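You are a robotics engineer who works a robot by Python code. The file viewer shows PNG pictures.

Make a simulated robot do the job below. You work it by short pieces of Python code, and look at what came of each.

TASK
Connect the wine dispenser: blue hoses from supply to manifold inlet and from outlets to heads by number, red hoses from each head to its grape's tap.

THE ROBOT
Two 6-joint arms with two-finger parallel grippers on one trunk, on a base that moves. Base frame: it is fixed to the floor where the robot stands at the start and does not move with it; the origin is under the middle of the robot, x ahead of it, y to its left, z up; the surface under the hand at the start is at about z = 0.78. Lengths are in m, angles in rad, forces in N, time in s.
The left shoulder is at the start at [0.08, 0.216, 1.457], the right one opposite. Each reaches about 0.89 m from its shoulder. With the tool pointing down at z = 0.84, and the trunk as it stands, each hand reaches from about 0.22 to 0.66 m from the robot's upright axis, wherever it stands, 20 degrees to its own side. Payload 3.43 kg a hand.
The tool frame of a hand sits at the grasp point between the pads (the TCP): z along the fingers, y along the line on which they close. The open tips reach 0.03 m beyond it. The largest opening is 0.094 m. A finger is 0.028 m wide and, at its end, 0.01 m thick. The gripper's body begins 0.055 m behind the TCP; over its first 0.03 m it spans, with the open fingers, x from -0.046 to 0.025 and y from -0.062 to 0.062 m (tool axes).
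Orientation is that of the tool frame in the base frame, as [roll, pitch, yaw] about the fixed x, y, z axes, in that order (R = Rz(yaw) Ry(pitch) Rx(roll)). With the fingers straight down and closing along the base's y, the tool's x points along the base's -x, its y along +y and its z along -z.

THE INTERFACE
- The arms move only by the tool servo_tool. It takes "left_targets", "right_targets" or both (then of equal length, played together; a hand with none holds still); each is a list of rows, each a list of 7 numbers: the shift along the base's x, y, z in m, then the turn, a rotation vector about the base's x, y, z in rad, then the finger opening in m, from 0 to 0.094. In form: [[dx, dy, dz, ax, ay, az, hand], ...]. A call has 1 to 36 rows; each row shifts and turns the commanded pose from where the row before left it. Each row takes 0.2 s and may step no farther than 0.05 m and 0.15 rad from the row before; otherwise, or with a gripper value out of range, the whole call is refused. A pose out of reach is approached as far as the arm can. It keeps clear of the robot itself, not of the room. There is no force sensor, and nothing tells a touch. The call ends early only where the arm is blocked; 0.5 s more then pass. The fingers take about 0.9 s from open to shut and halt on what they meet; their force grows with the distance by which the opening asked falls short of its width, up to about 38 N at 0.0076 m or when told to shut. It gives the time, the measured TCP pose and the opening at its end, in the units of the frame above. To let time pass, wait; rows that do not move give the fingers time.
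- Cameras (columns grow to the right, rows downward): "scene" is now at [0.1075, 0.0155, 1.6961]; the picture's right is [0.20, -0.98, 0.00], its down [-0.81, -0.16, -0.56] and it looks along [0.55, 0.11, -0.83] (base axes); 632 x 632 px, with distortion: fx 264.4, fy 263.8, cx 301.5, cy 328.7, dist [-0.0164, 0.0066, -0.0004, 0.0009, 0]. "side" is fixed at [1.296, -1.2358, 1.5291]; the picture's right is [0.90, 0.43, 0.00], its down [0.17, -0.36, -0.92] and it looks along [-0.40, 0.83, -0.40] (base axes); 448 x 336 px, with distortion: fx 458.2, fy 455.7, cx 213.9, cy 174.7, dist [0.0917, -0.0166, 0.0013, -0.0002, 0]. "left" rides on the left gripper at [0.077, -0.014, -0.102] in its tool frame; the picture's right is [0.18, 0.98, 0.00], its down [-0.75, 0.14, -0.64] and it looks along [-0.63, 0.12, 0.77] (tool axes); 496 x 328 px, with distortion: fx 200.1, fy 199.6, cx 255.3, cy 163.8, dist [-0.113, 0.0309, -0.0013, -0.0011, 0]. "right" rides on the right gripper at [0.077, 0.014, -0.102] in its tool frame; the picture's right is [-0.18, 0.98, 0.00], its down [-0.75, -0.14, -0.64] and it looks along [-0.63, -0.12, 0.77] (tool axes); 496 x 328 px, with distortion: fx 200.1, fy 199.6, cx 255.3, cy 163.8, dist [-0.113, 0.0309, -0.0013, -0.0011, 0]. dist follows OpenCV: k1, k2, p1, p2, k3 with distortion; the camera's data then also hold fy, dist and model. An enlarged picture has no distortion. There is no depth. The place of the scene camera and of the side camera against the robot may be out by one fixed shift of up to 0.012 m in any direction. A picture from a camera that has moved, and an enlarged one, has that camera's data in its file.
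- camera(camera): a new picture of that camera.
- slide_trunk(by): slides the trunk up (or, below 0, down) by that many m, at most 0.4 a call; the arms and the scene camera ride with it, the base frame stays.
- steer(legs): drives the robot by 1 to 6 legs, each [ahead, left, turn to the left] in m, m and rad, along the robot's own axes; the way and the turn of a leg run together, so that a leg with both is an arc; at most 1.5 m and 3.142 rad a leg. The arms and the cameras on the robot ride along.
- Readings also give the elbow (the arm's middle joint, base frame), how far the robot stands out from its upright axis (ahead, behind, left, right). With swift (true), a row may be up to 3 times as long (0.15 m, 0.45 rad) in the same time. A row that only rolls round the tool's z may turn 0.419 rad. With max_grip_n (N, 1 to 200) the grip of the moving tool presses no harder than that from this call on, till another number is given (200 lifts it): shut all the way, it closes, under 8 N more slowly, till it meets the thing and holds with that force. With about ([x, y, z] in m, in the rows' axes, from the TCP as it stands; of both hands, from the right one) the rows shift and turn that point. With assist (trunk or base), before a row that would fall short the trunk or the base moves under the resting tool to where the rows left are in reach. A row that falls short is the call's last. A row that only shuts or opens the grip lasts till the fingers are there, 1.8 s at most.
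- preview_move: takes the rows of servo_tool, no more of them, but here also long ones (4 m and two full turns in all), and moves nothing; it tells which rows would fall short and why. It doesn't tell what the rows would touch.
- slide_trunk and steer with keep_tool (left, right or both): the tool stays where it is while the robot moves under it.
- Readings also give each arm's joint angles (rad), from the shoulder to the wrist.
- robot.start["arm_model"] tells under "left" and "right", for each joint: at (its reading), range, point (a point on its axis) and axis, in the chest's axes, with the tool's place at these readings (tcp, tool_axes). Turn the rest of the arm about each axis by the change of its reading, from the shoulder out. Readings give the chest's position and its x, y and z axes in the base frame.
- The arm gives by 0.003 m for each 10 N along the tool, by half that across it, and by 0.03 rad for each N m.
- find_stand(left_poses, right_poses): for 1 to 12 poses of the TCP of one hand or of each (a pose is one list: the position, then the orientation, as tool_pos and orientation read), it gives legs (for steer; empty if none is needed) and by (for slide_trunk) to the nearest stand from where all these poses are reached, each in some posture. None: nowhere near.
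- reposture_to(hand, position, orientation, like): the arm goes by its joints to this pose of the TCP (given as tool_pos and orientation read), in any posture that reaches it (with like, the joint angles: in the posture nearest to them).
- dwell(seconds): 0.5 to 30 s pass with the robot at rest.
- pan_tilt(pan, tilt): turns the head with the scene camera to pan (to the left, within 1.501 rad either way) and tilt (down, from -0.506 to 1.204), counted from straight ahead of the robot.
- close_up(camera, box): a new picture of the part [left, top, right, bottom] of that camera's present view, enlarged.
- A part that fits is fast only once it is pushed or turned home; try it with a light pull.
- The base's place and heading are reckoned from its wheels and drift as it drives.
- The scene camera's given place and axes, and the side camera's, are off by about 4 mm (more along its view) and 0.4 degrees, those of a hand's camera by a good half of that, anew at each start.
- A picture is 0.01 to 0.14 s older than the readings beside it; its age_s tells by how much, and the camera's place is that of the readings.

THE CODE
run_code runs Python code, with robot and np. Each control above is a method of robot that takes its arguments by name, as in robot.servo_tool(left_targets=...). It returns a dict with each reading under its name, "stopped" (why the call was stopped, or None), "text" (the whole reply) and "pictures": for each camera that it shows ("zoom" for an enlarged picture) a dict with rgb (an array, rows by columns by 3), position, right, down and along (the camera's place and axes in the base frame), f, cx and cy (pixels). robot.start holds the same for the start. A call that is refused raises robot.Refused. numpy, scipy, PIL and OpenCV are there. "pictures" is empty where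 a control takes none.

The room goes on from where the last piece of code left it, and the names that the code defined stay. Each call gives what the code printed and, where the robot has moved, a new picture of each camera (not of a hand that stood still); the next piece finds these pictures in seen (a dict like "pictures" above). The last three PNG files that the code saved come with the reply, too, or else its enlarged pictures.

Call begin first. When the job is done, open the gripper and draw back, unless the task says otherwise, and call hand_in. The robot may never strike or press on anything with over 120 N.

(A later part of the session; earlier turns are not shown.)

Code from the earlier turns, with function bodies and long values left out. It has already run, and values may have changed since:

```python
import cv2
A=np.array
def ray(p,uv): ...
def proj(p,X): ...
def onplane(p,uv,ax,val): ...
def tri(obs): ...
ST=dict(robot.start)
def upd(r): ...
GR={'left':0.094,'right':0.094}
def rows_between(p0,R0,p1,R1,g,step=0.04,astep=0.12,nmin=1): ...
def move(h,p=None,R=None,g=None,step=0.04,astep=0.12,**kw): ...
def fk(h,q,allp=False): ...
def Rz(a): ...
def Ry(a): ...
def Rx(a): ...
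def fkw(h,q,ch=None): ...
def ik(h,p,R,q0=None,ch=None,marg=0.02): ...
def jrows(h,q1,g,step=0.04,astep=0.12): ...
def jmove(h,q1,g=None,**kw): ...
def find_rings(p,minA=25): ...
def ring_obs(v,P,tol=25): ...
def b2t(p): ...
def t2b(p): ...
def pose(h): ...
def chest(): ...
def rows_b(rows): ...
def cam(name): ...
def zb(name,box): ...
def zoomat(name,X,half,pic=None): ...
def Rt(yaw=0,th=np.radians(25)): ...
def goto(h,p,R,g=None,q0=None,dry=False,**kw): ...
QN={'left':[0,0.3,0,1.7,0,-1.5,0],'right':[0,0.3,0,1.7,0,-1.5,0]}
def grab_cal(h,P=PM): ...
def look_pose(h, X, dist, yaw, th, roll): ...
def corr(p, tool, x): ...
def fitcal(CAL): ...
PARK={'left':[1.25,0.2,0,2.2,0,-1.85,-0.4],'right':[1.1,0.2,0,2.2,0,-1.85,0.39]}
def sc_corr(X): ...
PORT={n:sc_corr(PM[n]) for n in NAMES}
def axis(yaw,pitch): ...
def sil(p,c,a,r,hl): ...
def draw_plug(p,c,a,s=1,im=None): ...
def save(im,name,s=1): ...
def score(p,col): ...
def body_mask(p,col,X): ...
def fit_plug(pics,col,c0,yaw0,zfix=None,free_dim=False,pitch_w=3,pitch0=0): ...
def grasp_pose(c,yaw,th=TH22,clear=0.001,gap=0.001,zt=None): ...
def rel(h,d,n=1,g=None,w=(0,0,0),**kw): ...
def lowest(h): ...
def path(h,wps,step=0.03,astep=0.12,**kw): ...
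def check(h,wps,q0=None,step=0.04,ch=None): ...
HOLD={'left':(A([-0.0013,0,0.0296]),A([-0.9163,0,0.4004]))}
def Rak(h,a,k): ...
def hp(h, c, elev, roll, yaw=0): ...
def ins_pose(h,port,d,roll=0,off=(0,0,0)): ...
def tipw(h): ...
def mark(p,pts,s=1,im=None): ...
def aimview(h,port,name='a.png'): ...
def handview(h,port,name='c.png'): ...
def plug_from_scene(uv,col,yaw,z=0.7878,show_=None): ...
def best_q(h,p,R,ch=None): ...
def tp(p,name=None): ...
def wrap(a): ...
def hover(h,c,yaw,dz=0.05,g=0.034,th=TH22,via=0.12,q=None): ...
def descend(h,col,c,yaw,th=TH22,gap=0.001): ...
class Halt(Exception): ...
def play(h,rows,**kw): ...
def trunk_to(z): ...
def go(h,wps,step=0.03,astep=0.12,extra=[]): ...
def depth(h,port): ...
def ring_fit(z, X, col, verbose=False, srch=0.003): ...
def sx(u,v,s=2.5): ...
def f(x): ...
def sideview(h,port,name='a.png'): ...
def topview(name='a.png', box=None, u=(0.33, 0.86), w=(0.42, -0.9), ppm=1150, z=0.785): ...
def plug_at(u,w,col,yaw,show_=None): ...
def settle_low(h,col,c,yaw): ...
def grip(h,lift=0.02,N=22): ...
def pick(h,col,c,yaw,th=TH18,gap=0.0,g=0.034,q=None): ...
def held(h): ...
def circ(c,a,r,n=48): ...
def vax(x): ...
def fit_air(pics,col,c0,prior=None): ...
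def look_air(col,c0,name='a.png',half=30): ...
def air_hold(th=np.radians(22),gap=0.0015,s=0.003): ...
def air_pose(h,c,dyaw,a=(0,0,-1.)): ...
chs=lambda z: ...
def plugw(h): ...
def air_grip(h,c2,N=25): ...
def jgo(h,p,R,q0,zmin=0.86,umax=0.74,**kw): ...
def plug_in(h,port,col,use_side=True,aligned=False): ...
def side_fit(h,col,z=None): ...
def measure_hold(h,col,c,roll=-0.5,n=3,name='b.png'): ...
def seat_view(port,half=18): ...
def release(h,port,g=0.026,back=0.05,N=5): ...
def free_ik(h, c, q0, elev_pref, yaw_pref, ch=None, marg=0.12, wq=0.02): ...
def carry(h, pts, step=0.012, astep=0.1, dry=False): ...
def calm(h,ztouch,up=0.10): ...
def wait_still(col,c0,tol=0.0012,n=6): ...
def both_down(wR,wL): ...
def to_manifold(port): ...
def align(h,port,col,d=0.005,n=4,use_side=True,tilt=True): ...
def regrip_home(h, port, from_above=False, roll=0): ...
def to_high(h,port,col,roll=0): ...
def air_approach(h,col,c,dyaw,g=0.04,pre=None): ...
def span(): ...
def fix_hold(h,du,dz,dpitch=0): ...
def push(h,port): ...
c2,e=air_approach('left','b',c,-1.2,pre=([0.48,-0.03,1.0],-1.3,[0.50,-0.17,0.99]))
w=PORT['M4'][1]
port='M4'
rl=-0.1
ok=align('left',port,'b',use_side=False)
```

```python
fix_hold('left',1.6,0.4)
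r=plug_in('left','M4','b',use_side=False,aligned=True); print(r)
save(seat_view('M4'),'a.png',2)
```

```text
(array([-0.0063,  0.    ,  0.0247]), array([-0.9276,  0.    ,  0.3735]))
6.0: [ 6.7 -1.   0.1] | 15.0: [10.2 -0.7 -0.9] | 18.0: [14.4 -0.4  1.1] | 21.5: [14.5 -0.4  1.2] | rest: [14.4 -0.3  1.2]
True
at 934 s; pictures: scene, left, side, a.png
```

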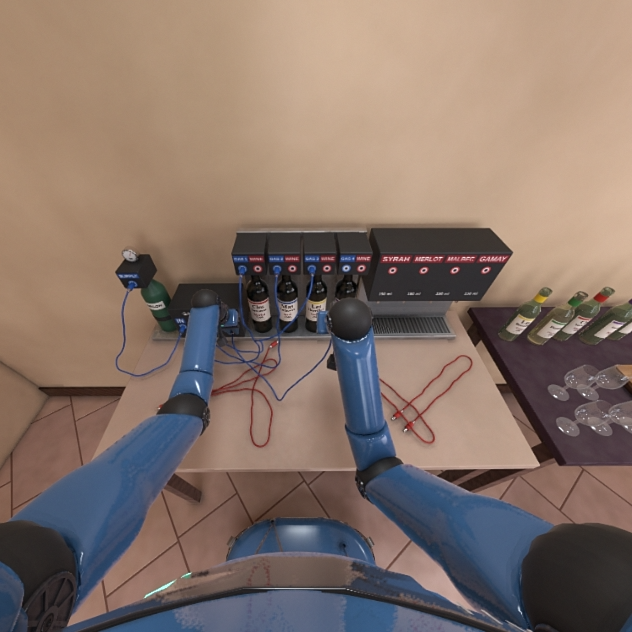

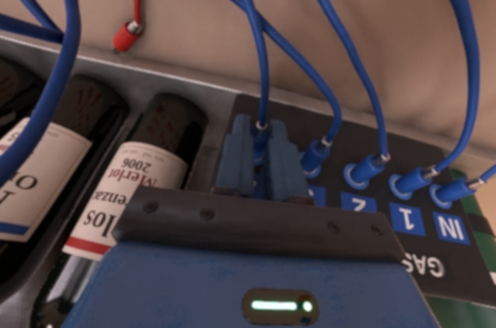

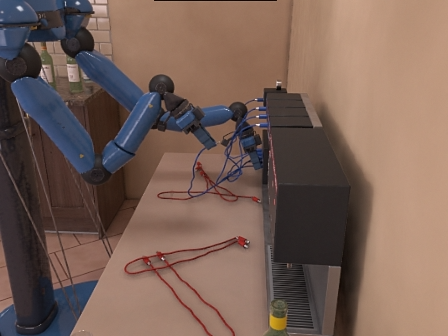

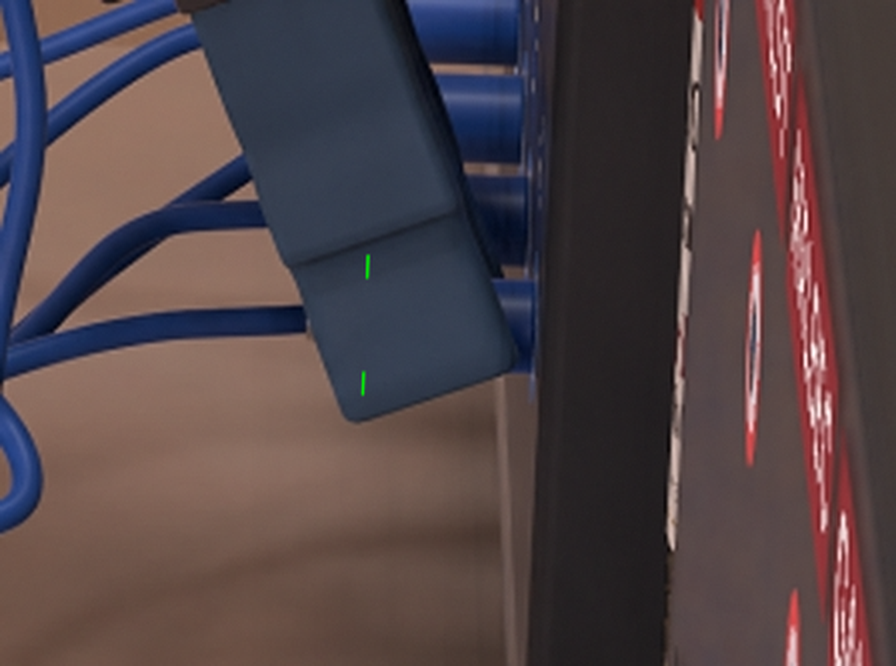

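```python
release('left','M4')
p,R=pose('left'); print(p)
go('left',[(A([0.70,0.05,0.99]),R),(A([0.62,0.07,1.05]),R)],step=0.02)
```

```text
light pull [14.4 -0.   1. ] 0.0142
[0.7599 0.0385 0.9294]
unreachable [0.6467 0.0633 1.03  ] 0.005867042494321201 [ 0.17  0.44  0.    1.95  0.17 -1.99 -0.05]
Traceback (most recent call last):
  File "code102", line 3, in <module>
    go('left',[(A([0.70,0.05,0.99]),R),(A([0.62,0.07,1.05]),R)],step=0.02)
    ~~^^^^^^^^^^^^^^^^^^^^^^^^^^^^^^^^^^^^^^^^^^^^^^^^^^^^^^^^^^^^^^^^^^^^
  File "code42", line 20, in go
    if not ok: raise Halt('path not reachable')
               ^^^^^^^^^^^^^^^^^^^^^^^^^^^^^^^^
Halt: path not reachable
at 938 s; pictures: scene, left, side, a.png
```

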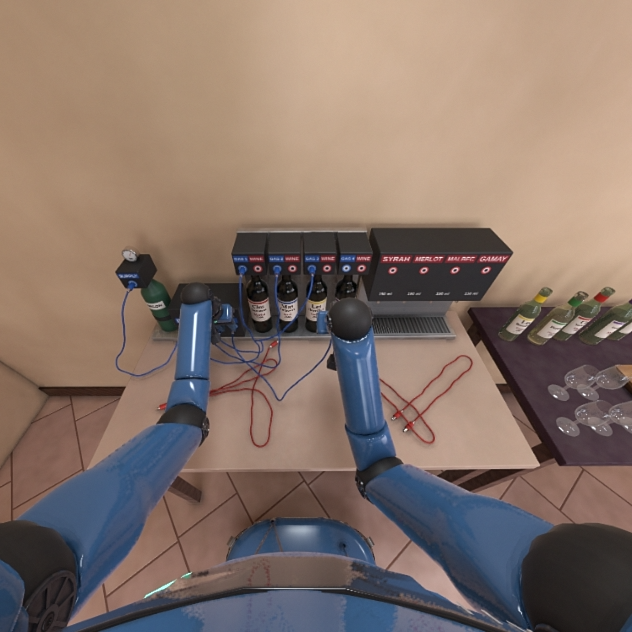

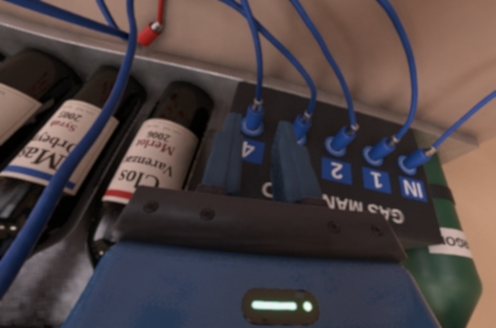

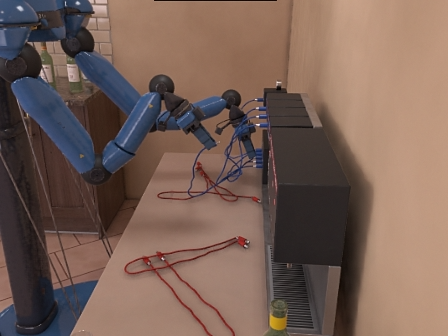

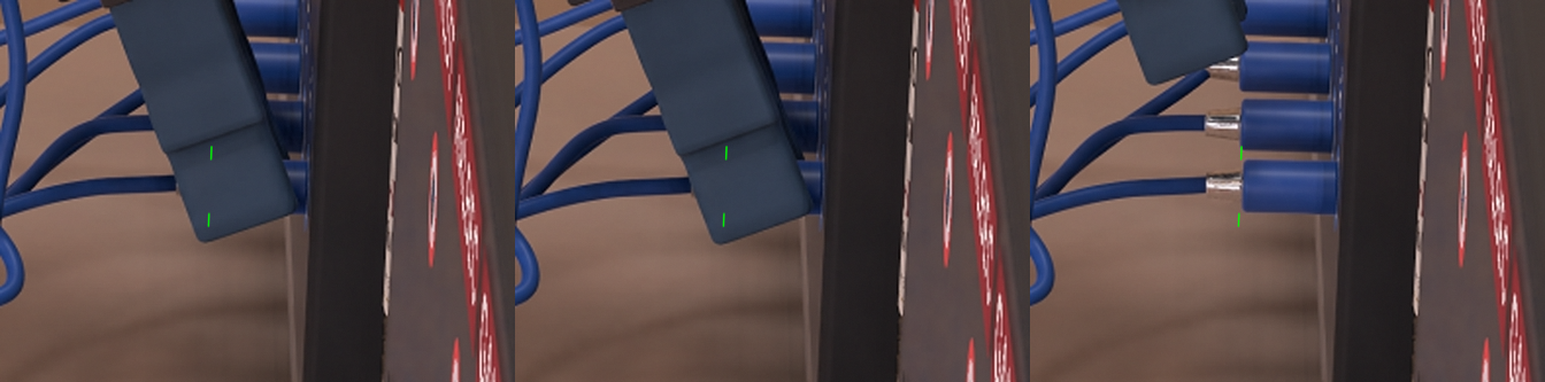

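```python
p,R=pose('left')
go('left',[(A([0.715,0.055,0.99]),R)],step=0.02)
trunk_to(1.38)
go('left',[(A([0.60,0.12,1.08]),Ry(-0.3)@R)],step=0.03)
rows,P=jrows('left',PARK['left'],0.026); print(P.min(0),P.max(0))
jmove('left',PARK['left'],0.026); held('right')
print(plugw('right'), np.linalg.norm(plugw('right')-PORT['M4']))
```

```text
[0.2901 0.1196 1.0658] [0.6002 0.4458 1.0816]
[ 0.6422 -0.289   1.118 ] 0.44097497837109007
at 945 s; pictures: scene, right, left, side
```

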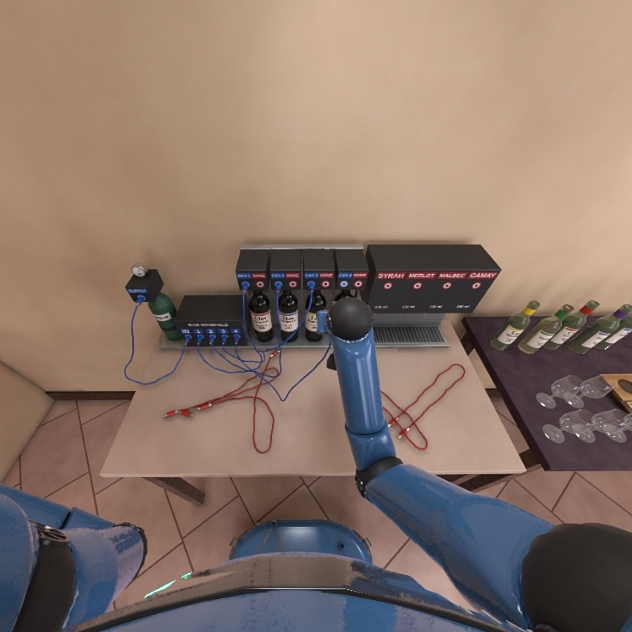

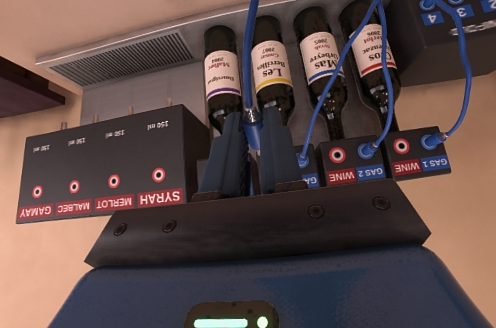

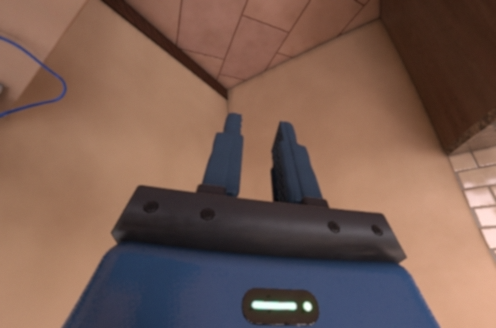

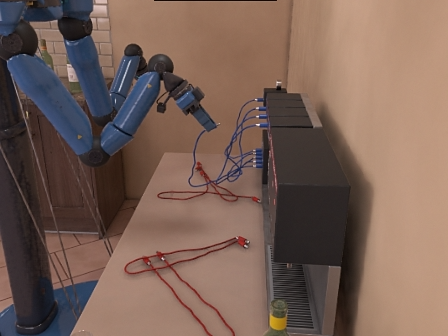

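```python
port='G4'; h='right'; rl=0.1
w=PORT[port][1]; z=PORT[port][2]
go(h,[hp(h,[0.70,w,z+0.01],0.1,rl),ins_pose(h,port,0.03,rl)],step=0.02,extra=[ins_pose(h,port,-0.03,rl)])
sf=side_fit(h,'b'); print(sf)
if sf is not None and sf[2]>=12:
    p,R=pose(h); ct=R.T@(sf[0]-p); at=R.T@sf[1]; ct[1]=0; at[1]=0; print('hold',HOLD[h],'->',ct,at); HOLD[h]=(ct,at/np.linalg.norm(at))
go(h,[ins_pose(h,port,0.006,rl)],step=0.01)
ok=align(h,port,'b',use_side=True); print(ok)
sideview(h,port,'b.png'); handview(h,port,'a.png');
```

```text
unreachable [ 0.6657 -0.3261  1.1435] 0.007454245525865668 [-0.19  0.54  0.    1.96 -0.02 -1.99  0.17]
Traceback (most recent call last):
  File "code104", line 3, in <module>
    go(h,[hp(h,[0.70,w,z+0.01],0.1,rl),ins_pose(h,port,0.03,rl)],step=0.02,extra=[ins_pose(h,port,-0.03,rl)])
    ~~^^^^^^^^^^^^^^^^^^^^^^^^^^^^^^^^^^^^^^^^^^^^^^^^^^^^^^^^^^^^^^^^^^^^^^^^^^^^^^^^^^^^^^^^^^^^^^^^^^^^^^^
  File "code42", line 20, in go
    if not ok: raise Halt('path not reachable')
               ^^^^^^^^^^^^^^^^^^^^^^^^^^^^^^^^
Halt: path not reachable
at 945 s; pictures: none, as the robot has not moved
```

```python
def chz(z):
    c,C=chest(); c=c.copy(); c[2]=z; return c,C
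h='right'
for z in(1.36,1.40,1.43,1.46,1.49):
    out=[]
    for P in (hp(h,[0.70,-0.342,1.12],0.1,0.1),ins_pose(h,'G4',0.03,0.1),ins_pose(h,'G4',-0.03,0.1)):
        q,e=ik(h,*P,QN[h],chz(z)); out.append((q.round(2)[[1,3,5]],round(e,4)))
    print(z,out)
```

```text
1.36 [(array([ 0.63,  1.84, -1.99]), np.float64(0.0261)), (array([ 0.83,  1.47, -1.99]), np.float64(0.011)), (array([ 1.01,  1.12, -1.85]), np.float64(0.0))]
1.4 [(array([ 0.6 ,  1.8 , -1.99]), np.float64(0.0079)), (array([ 0.78,  1.45, -1.96]), np.float64(0.0)), (array([ 0.95,  1.1 , -1.78]), np.float64(0.0))]
1.43 [(array([ 0.56,  1.77, -1.95]), np.float64(0.0)), (array([ 0.74,  1.43, -1.89]), np.float64(0.0)), (array([ 0.92,  1.07, -1.72]), np.float64(0.0))]
1.46 [(array([ 0.51,  1.74, -1.88]), np.float64(0.0)), (array([ 0.7 ,  1.4 , -1.82]), np.float64(0.0)), (array([ 0.89,  1.04, -1.65]), np.float64(0.0))]
1.49 [(array([ 0.47,  1.7 , -1.8 ]), np.float64(0.0)), (array([ 0.67,  1.36, -1.75]), np.float64(0.0)), (array([ 0.86,  0.99, -1.58]), np.float64(0.0))]
at 945 s; pictures: none, as the robot has not moved
```

```python
port='G4'; h='right'; rl=0.1
trunk_to(1.44)
w=PORT[port][1]; z=PORT[port][2]
go(h,[hp(h,[0.70,w,z+0.01],0.15,rl),ins_pose(h,port,0.03,rl)],step=0.02,extra=[ins_pose(h,port,-0.03,rl)])
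def side_hold(h,col):
    sf=side_fit(h,col); print(sf)
    if sf is not None and sf[2]>=12:
        p,R=pose(h); ct=R.T@(sf[0]-p); at=R.T@sf[1]; ct[1]=0; at[1]=0; print('hold',HOLD[h],'->',ct,at); HOLD[h]=(ct,at/np.linalg.norm(at))
side_hold(h,'b')
go(h,[ins_pose(h,port,0.006,rl)],step=0.01)
ok=align(h,port,'b',use_side=True); print(ok)
sideview(h,port,'b.png'); handview(h,port,'a.png');
```

```text
(array([ 0.7557, -0.3418,  1.1104]), array([ 0.9812, -0.0129,  0.1924]), 16, 4)
hold (array([-0.0031,  0.    ,  0.0272]), array([-0.9651,  0.    ,  0.2619])) -> [-0.0025  0.      0.0295] [-0.9976  0.      0.0687]
align 0 move [ 1.42  1.15 -1.1 ] ring [ 1.13 -0.17] 47 tilt [-0.001  0.006] hold [-0.0022  0.      0.0288] (14, 4)
align 1 move [-0.27  0.18 -0.09] ring [1.22 1.54] 50 tilt [0.003 0.007] hold [-0.0018  0.      0.0298] (15, 4)
True
side px/mm 13.08
at 950 s; pictures: scene, right, left, side, b.png, a.png
```

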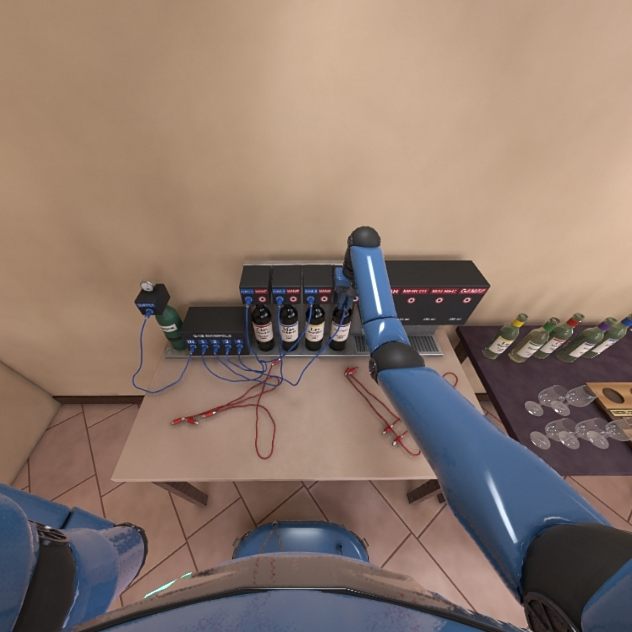

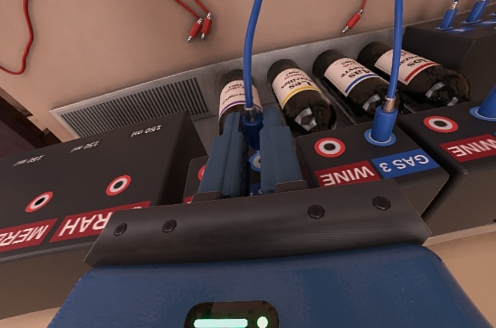

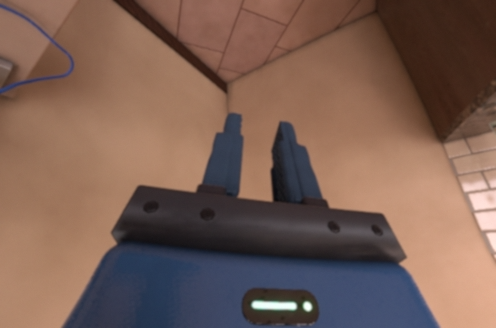

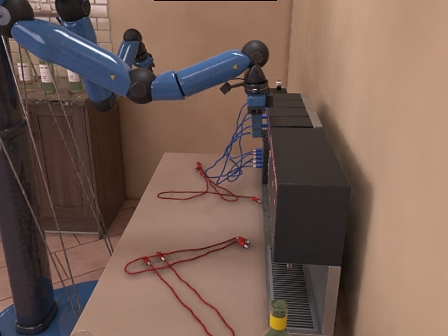

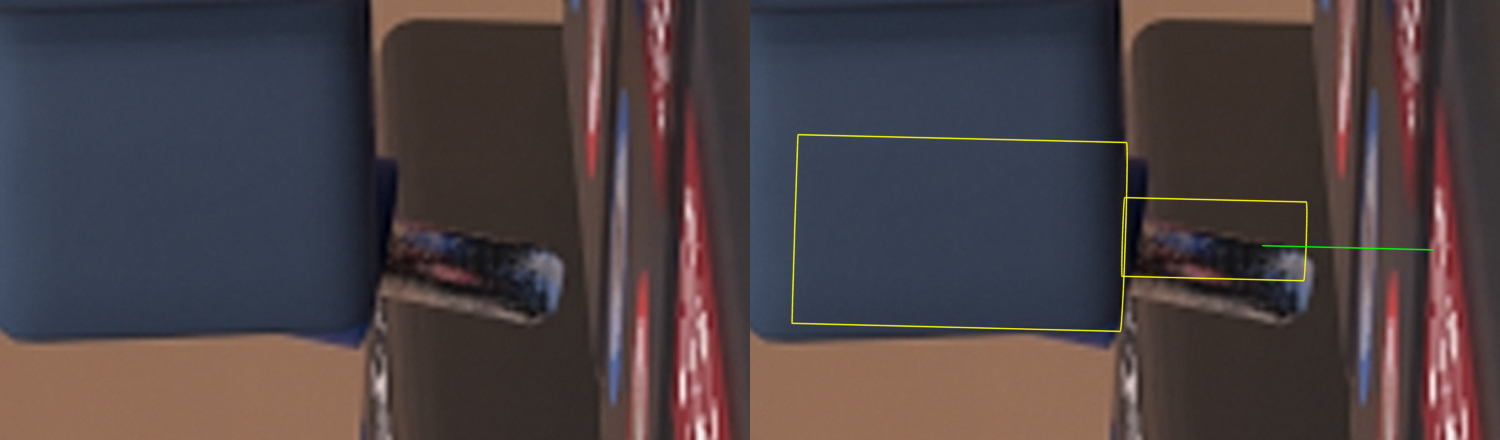

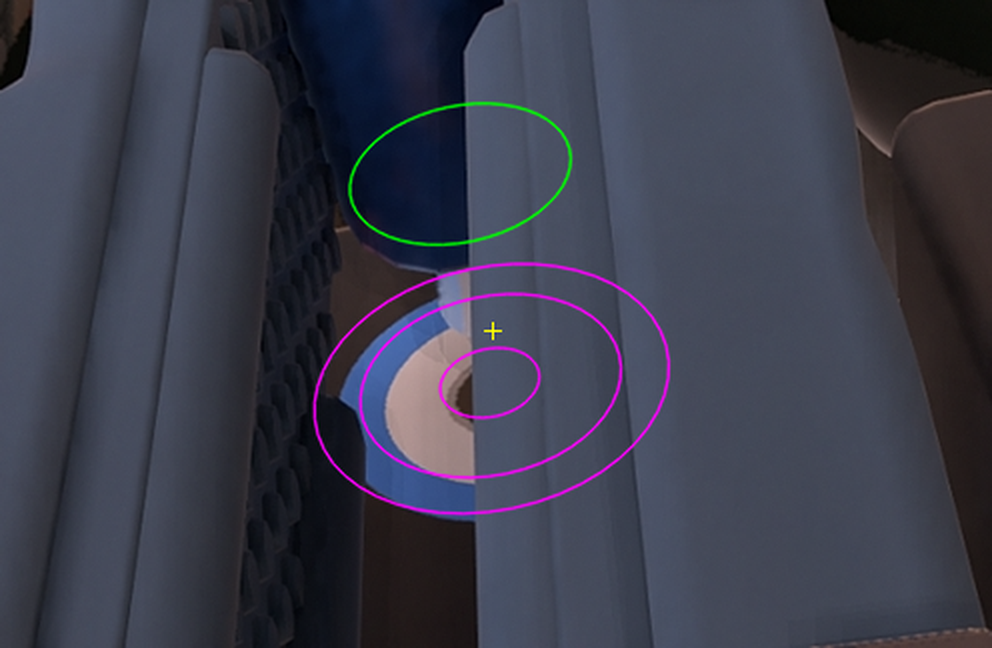

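```python
fix_hold(h,1.0,0.6,-0.155)
rel(h,[-0.006,0,0],2)
go(h,[ins_pose(h,port,0.010,rl),ins_pose(h,port,0.005,rl)],step=0.01)
ok=align(h,port,'b',use_side=False); print(ok)
sideview(h,port,'b.png'); handview(h,port,'a.png');
```

```text
(array([-0.0028,  0.    ,  0.0293]), array([-0.9752,  0.    ,  0.2212]))
align 0 move [-0.8   2.01  2.63] ring [1.76 1.11] 38 tilt [-0.009 -0.001] hold [-0.0028  0.      0.0293] 
align 1 move [ 0.9  -0.42 -1.78] ring [0.67 0.17] 47 tilt [-0.007 -0.002] hold [-0.0028  0.      0.0293] 
align 2 move [ 0.65 -0.1  -1.43] ring [0.79 0.12] 46 tilt [-0.007 -0.002] hold [-0.0028  0.      0.0293] 
align 3 move [ 1.1   0.41 -0.84] ring [ 1.17 -1.16] 46 tilt [-0.009 -0.003] hold [-0.0028  0.      0.0293] 
True
side px/mm 13.08
at 954 s; pictures: scene, right, side, b.png, a.png
```

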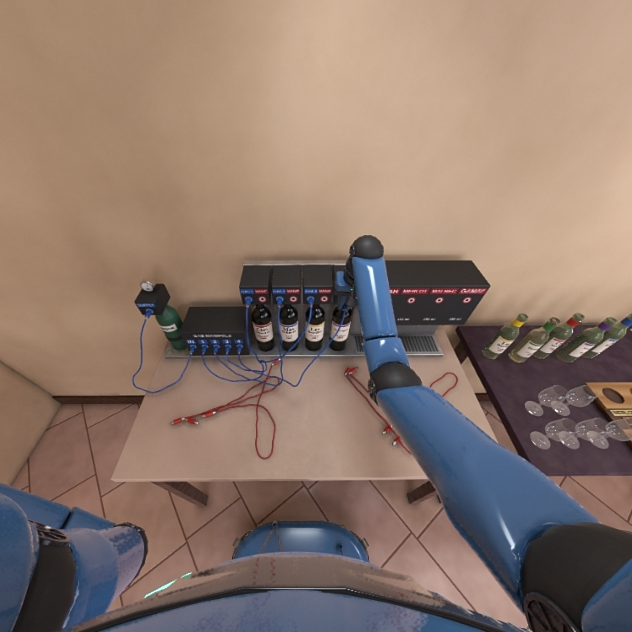

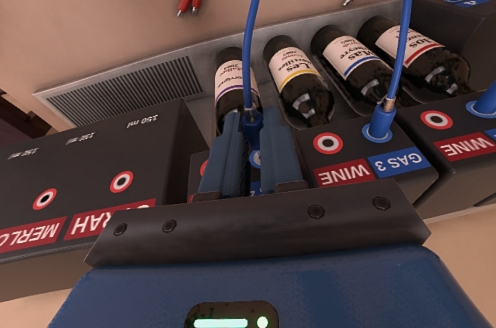

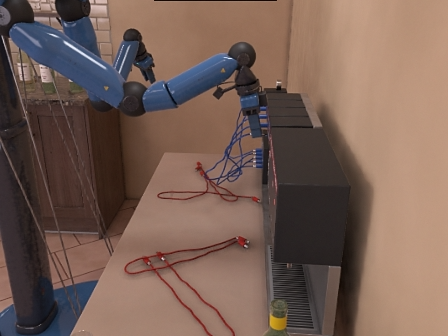

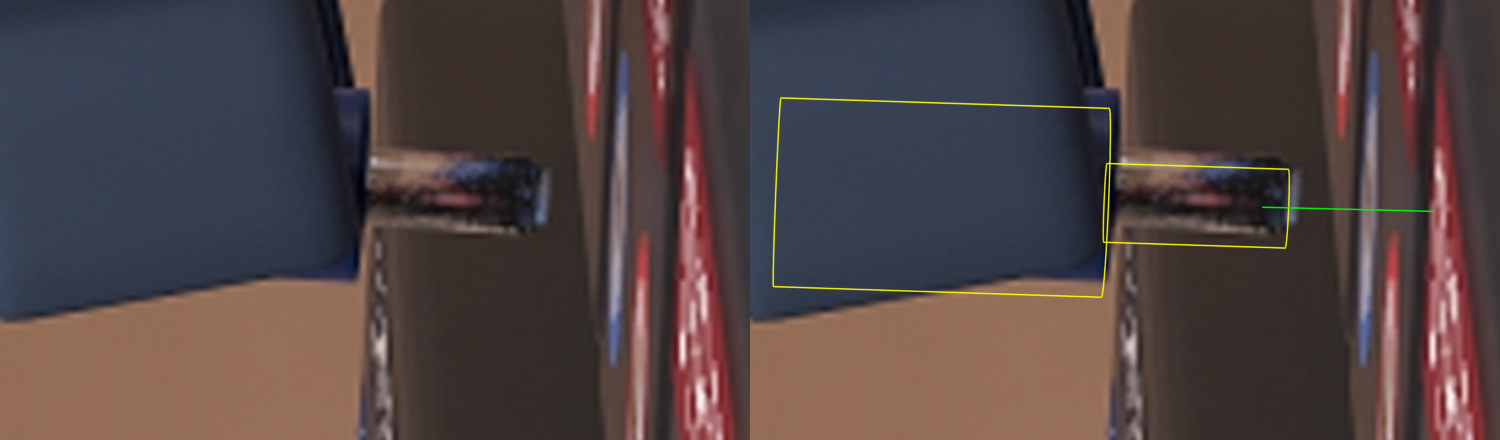

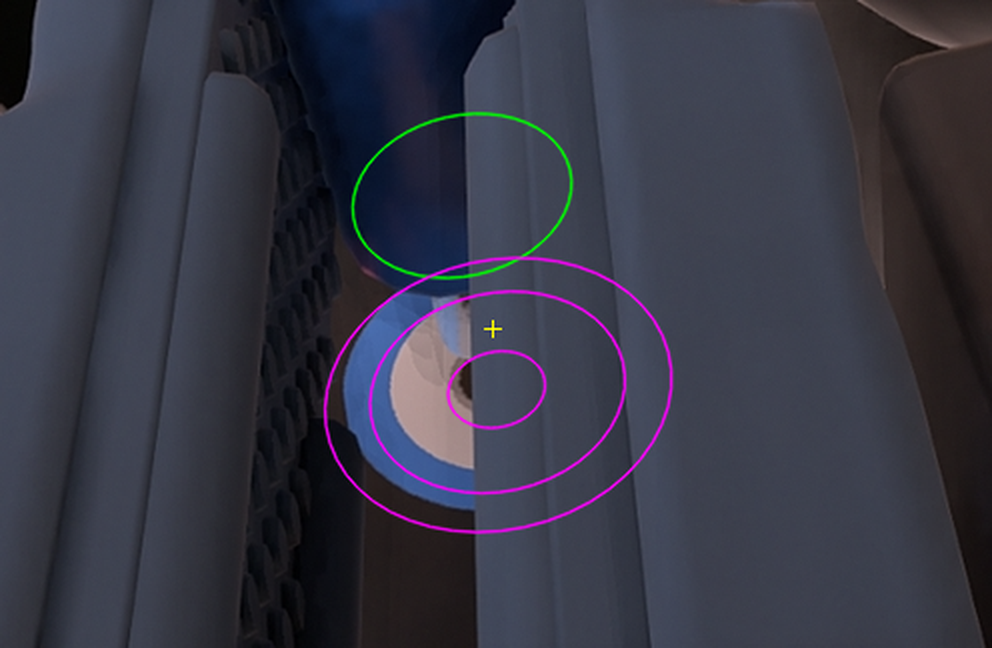

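```python
fix_hold(h,0.8,1.0)
rel(h,[0,0.0005,-0.0009],2)
r=push(h,port); print(r)
save(seat_view(port),'a.png',1.6)
```

```text
(array([-0.0038,  0.    ,  0.0285]), array([-0.9752,  0.    ,  0.2212]))
6.0: [3.8 0.7 0.1] | 15.0: [10.7  2.1 -0.6] | 18.0: [11.7  2.  -0.2] | 21.0: [14.5  1.2  0.9] | 24.5: [14.9  1.   0.8] | rest: [14.9  1.1  0.9]
True
at 960 s; pictures: scene, right, side, a.png
```

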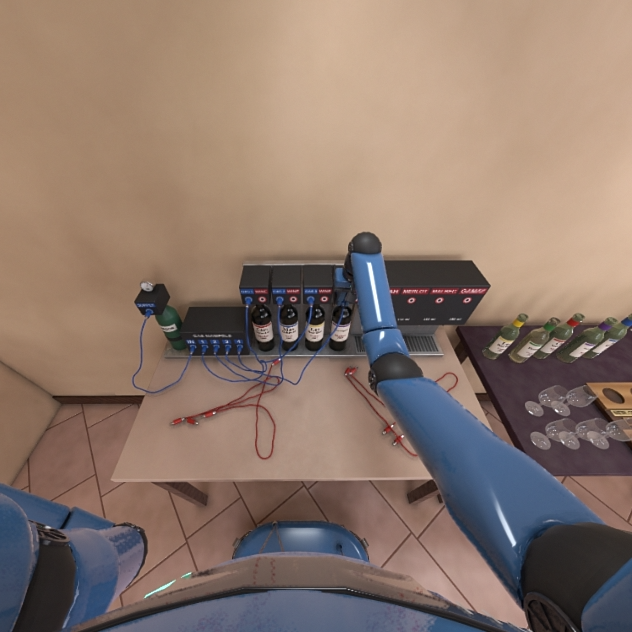

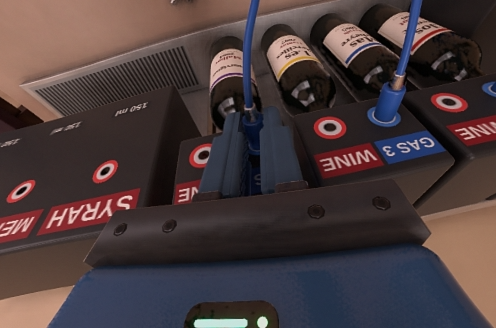

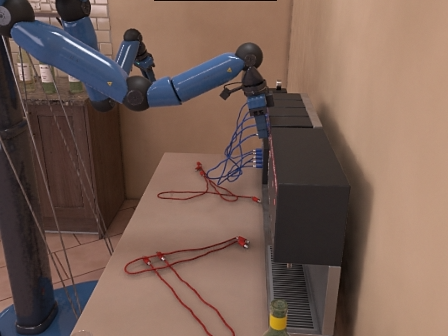

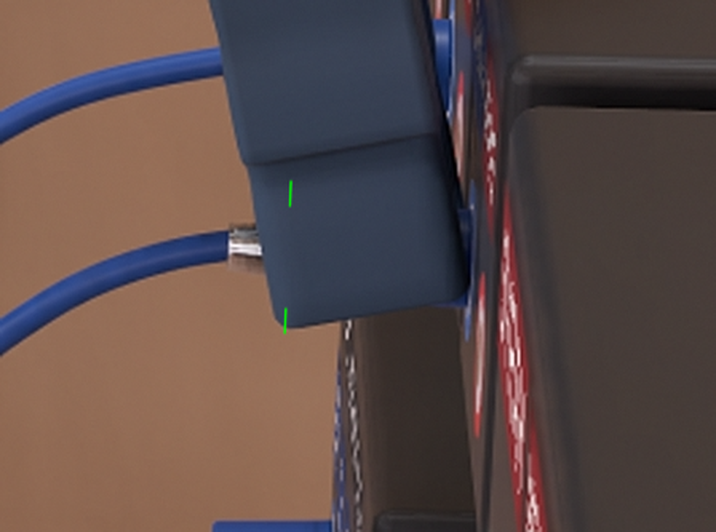

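```python
release(h,port)
p,R=pose(h); print(p)
go(h,[(p+[-0.05,-0.02,0.01],Ry(-0.25)@R)],step=0.025)
rows,P=jrows('right',PARK['right'],0.026); print(P.min(0),P.max(0))
jmove('right',PARK['right'],0.026)
pl=topview('b.png')
```

```text
light pull [13.3  1.1  1.1] 0.0146
[ 0.7726 -0.3486  1.1886]
[ 0.3405 -0.8277  1.1261] [ 0.721  -0.3693  1.2   ]
plan: u=0.86-y/1150, w=0.42-x/1150
at 970 s; pictures: scene, right, side, a.png, b.png
```

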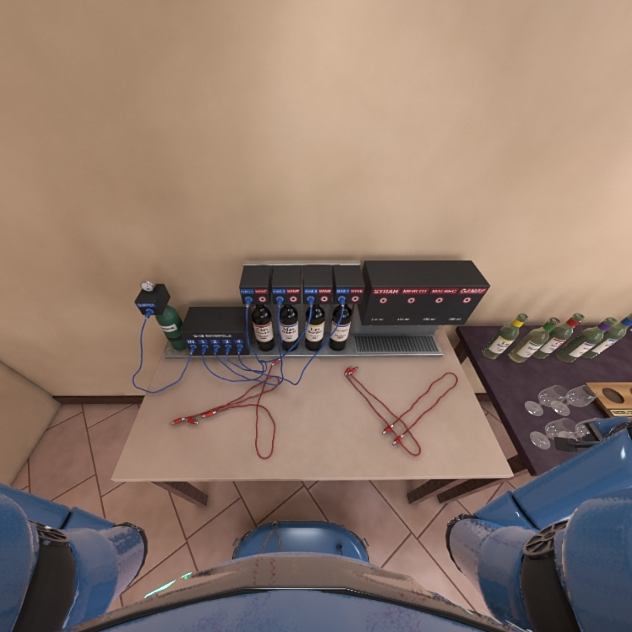

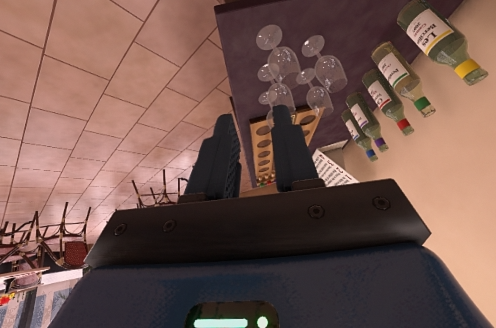

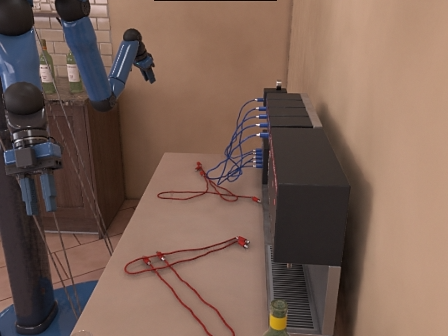

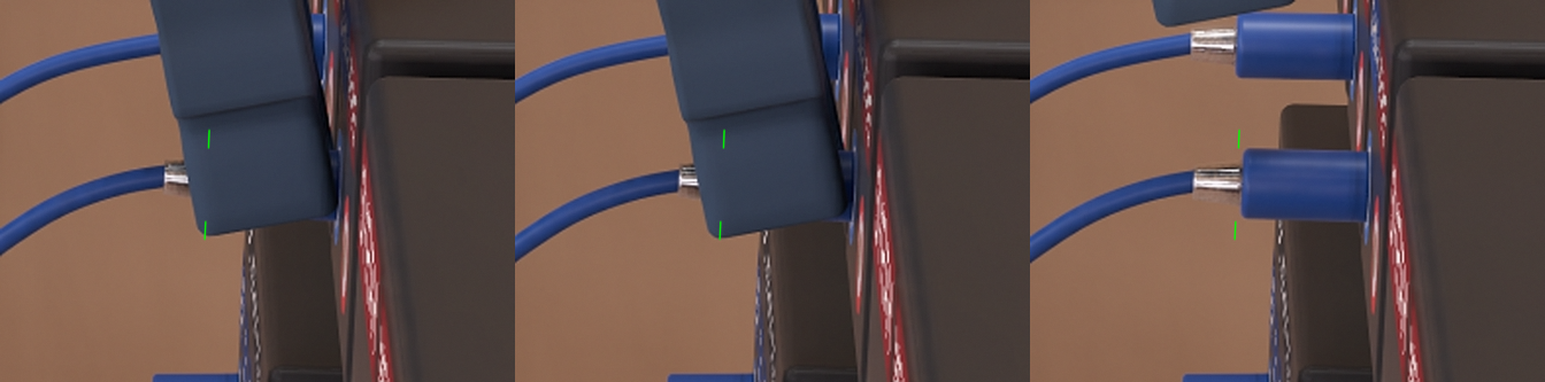

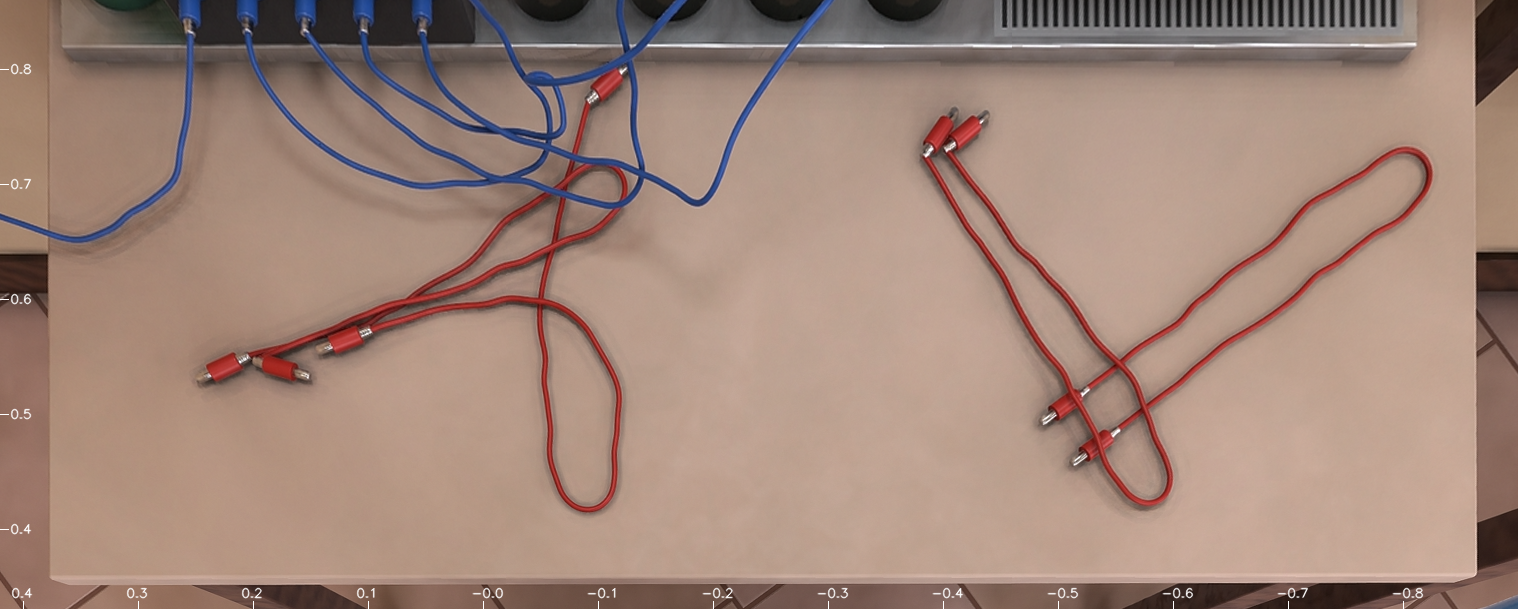

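```python
pl=topview('a.png',u=(0.58,0.82),w=(-0.25,-0.55),ppm=3000,z=0.783)
th=np.radians(14); H15=(A([-0.003,0,0.0285]),A([-np.cos(th),0,np.sin(th)]))
for h,ports in(('right',['W1','W2','W3','W4','T1','T2','T3','T4']),('left',['W1','W2','W3'])):
    HOLD[h]=H15
    for port in ports:
        s=''
        for z in(1.38,1.44):
            for rl in(-0.4,-0.2,0,0.2):
                q1,e1=ik(h,*ins_pose(h,port,0.03,rl),QN[h],chz(z)); q2,e2=ik(h,*ins_pose(h,port,-0.03,rl),q1,chz(z))
                s+=f' | {z} {rl}: '+(f'el {q2[3]:.2f} wr {q1[5]:.2f}' if max(e1,e2)<0.001 else 'no')
        print(h,port,s)
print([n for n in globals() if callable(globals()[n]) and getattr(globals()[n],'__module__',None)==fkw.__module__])
```

```text
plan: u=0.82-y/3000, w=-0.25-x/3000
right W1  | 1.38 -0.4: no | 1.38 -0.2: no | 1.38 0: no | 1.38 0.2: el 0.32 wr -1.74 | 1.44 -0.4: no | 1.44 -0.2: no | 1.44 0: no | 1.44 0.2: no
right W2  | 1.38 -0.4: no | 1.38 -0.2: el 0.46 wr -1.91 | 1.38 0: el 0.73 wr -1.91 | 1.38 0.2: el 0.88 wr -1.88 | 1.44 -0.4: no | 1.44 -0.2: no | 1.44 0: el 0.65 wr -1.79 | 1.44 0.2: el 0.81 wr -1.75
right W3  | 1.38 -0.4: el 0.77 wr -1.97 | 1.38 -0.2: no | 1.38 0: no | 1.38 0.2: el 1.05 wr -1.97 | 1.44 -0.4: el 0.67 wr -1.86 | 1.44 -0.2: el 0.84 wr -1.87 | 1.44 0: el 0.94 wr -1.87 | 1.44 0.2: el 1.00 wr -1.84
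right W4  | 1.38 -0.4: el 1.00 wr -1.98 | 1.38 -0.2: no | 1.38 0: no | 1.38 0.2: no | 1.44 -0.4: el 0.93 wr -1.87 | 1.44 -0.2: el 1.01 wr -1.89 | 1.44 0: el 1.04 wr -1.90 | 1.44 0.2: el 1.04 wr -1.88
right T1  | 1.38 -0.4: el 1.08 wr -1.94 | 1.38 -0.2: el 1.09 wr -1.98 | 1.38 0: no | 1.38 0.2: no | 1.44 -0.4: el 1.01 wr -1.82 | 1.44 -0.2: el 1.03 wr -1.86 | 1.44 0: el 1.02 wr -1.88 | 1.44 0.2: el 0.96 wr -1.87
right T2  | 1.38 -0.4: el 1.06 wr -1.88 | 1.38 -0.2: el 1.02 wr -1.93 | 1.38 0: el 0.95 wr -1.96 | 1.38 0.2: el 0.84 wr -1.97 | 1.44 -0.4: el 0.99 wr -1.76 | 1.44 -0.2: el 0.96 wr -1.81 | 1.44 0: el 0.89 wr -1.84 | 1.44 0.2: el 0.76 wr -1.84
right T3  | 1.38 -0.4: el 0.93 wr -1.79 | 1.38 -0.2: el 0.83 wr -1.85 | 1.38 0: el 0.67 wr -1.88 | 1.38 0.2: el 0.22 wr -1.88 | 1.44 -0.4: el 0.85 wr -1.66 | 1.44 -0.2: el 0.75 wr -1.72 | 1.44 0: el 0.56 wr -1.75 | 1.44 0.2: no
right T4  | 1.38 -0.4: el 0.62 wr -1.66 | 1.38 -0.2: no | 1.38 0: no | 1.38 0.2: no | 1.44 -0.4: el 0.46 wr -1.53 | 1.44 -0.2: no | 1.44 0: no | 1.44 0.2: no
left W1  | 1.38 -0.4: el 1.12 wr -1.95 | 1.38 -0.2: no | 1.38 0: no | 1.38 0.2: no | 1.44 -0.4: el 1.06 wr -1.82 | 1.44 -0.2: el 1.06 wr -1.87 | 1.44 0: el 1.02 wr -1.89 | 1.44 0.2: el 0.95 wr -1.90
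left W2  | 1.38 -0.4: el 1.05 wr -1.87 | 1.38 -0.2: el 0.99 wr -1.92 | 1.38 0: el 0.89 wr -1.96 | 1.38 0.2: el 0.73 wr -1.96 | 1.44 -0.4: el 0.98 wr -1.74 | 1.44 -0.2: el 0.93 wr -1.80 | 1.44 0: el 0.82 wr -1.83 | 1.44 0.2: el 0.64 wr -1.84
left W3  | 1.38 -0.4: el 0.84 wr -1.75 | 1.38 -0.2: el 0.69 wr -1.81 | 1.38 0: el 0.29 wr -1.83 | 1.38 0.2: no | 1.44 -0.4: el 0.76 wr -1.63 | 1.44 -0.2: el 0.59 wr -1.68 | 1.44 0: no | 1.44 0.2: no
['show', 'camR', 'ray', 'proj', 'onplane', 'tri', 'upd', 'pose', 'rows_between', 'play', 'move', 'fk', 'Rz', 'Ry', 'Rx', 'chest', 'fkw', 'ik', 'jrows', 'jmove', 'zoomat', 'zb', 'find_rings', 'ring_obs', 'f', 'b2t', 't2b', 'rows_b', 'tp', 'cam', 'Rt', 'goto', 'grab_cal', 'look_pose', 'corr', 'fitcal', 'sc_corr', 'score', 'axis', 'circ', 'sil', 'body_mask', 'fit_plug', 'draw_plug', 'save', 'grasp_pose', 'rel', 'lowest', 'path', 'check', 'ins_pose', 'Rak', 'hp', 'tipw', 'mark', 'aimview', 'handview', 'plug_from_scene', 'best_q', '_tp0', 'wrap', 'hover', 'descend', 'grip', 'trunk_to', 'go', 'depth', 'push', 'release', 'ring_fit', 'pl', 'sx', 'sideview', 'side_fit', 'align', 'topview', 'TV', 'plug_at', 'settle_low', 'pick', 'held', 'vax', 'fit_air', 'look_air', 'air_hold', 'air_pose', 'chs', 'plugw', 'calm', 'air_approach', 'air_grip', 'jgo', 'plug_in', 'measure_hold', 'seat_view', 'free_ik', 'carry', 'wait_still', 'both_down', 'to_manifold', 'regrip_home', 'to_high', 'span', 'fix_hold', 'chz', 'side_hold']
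at 970 s; pictures: a.png
```

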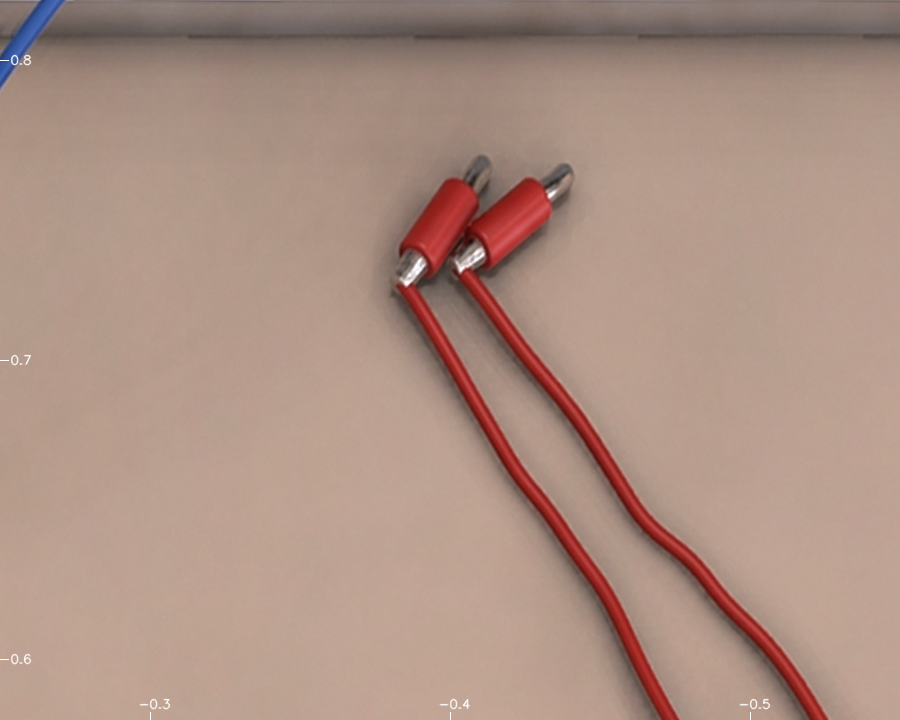

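```python
def strand_pose(c,yaw,th=0.1,dz=0.0005):
    R=Rt(yaw,th); low=R@A([0.014 if th>0 else 0,0,0.03]); tip=R@A([0.005,0,0.03])
    return A([c[0]-tip[0],c[1]-tip[1],0.780+dz-low[2]]),R
h='right'; cS=pl(500,445); print(cS)
trunk_to(1.36)
p,R=strand_pose(cS,0.55)
print([q.round(2) for q in best_q(h,p,R)])
GR[h]=0.014
jgo(h,p+[-0.03,0,0.10],R,QN[h],zmin=0.88)
move(h,p+[0,0,0.02],R,step=0.02)
z=zoomat(h,A([*cS[:2],0.782]),70); im=z['rgb'].copy()
for sg in(-1,1):
    P=[p+R@A([sx,sg*sy,0.03]) for sx,sy in((-0.014,0.007),(0.014,0.007),(0.014,0.017),(-0.014,0.017))]
    cv2.polylines(im,[proj(z,A(P)).astype(np.int32)],True,(0,255,0),1,cv2.LINE_AA)
save(im,'a.png',2)
```

```text
[ 0.6717 -0.4167  0.7872]
[array([ 0.01,  0.49,  0.  ,  1.07,  0.05, -1.47, -0.57])]
at 977 s; pictures: scene, right, left, side, a.png
```

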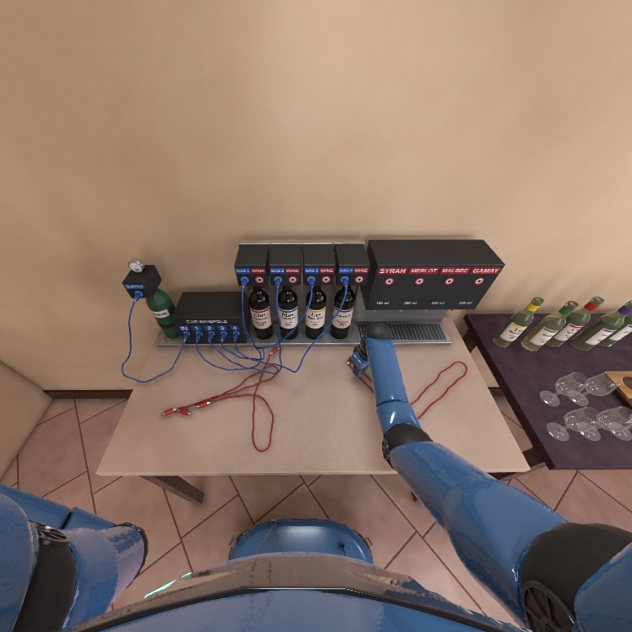

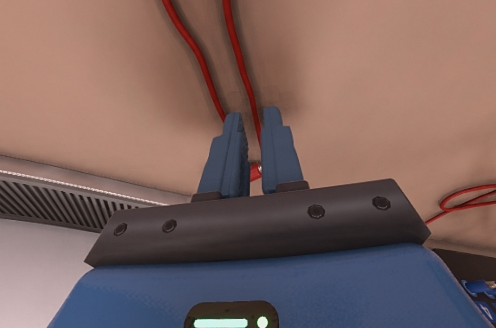

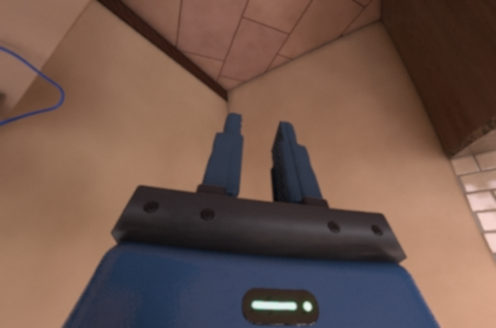

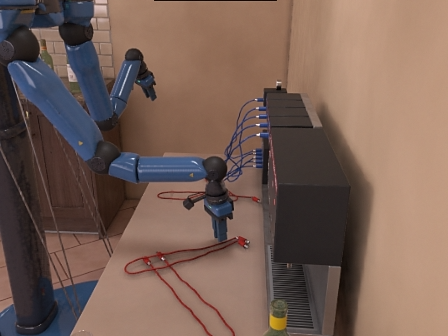

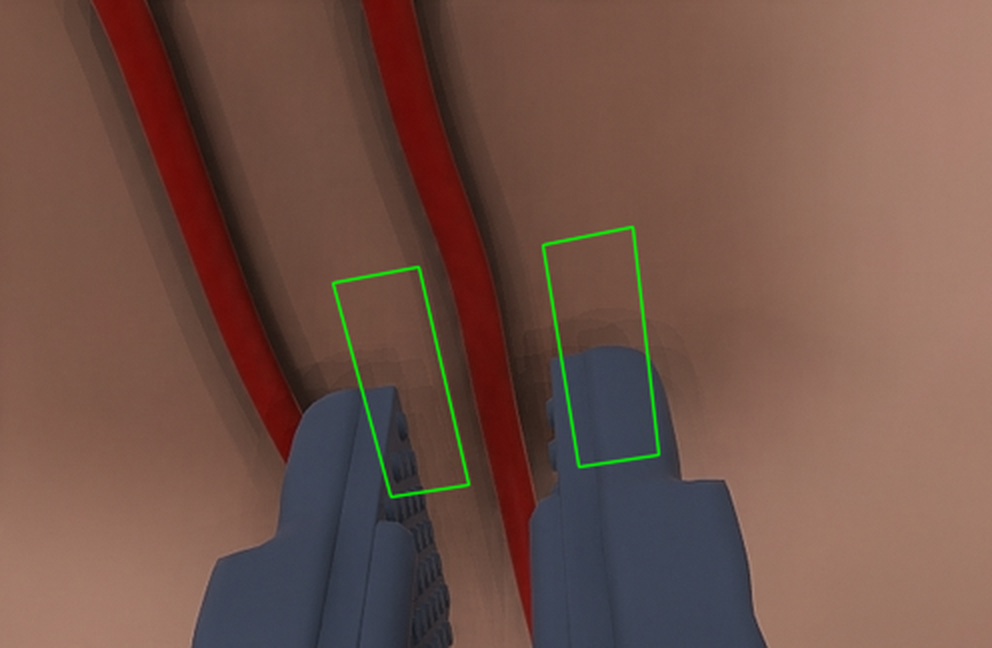

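```python
move(h,p+[0,0,0.004],R,step=0.008); move(h,p,R,step=0.004); print(lowest(h))
rel(h,[0,0,0],g=0.003); rel(h,[0,0,0],3); print(ST['right_gripper_width'])
rel(h,[0,0,0.006],2)
p1,R1=strand_pose([0.63,-0.37],0.3,dz=0.007); p2,R2=strand_pose([0.56,-0.27],-0.1,dz=0.005)
go(h,[(p1,R1),(p2,R2)],step=0.012); print(ST['right_gripper_width'])
```

```text
0.7788195805518556
0.0044
0.0044
at 985 s; pictures: scene, right, side
```

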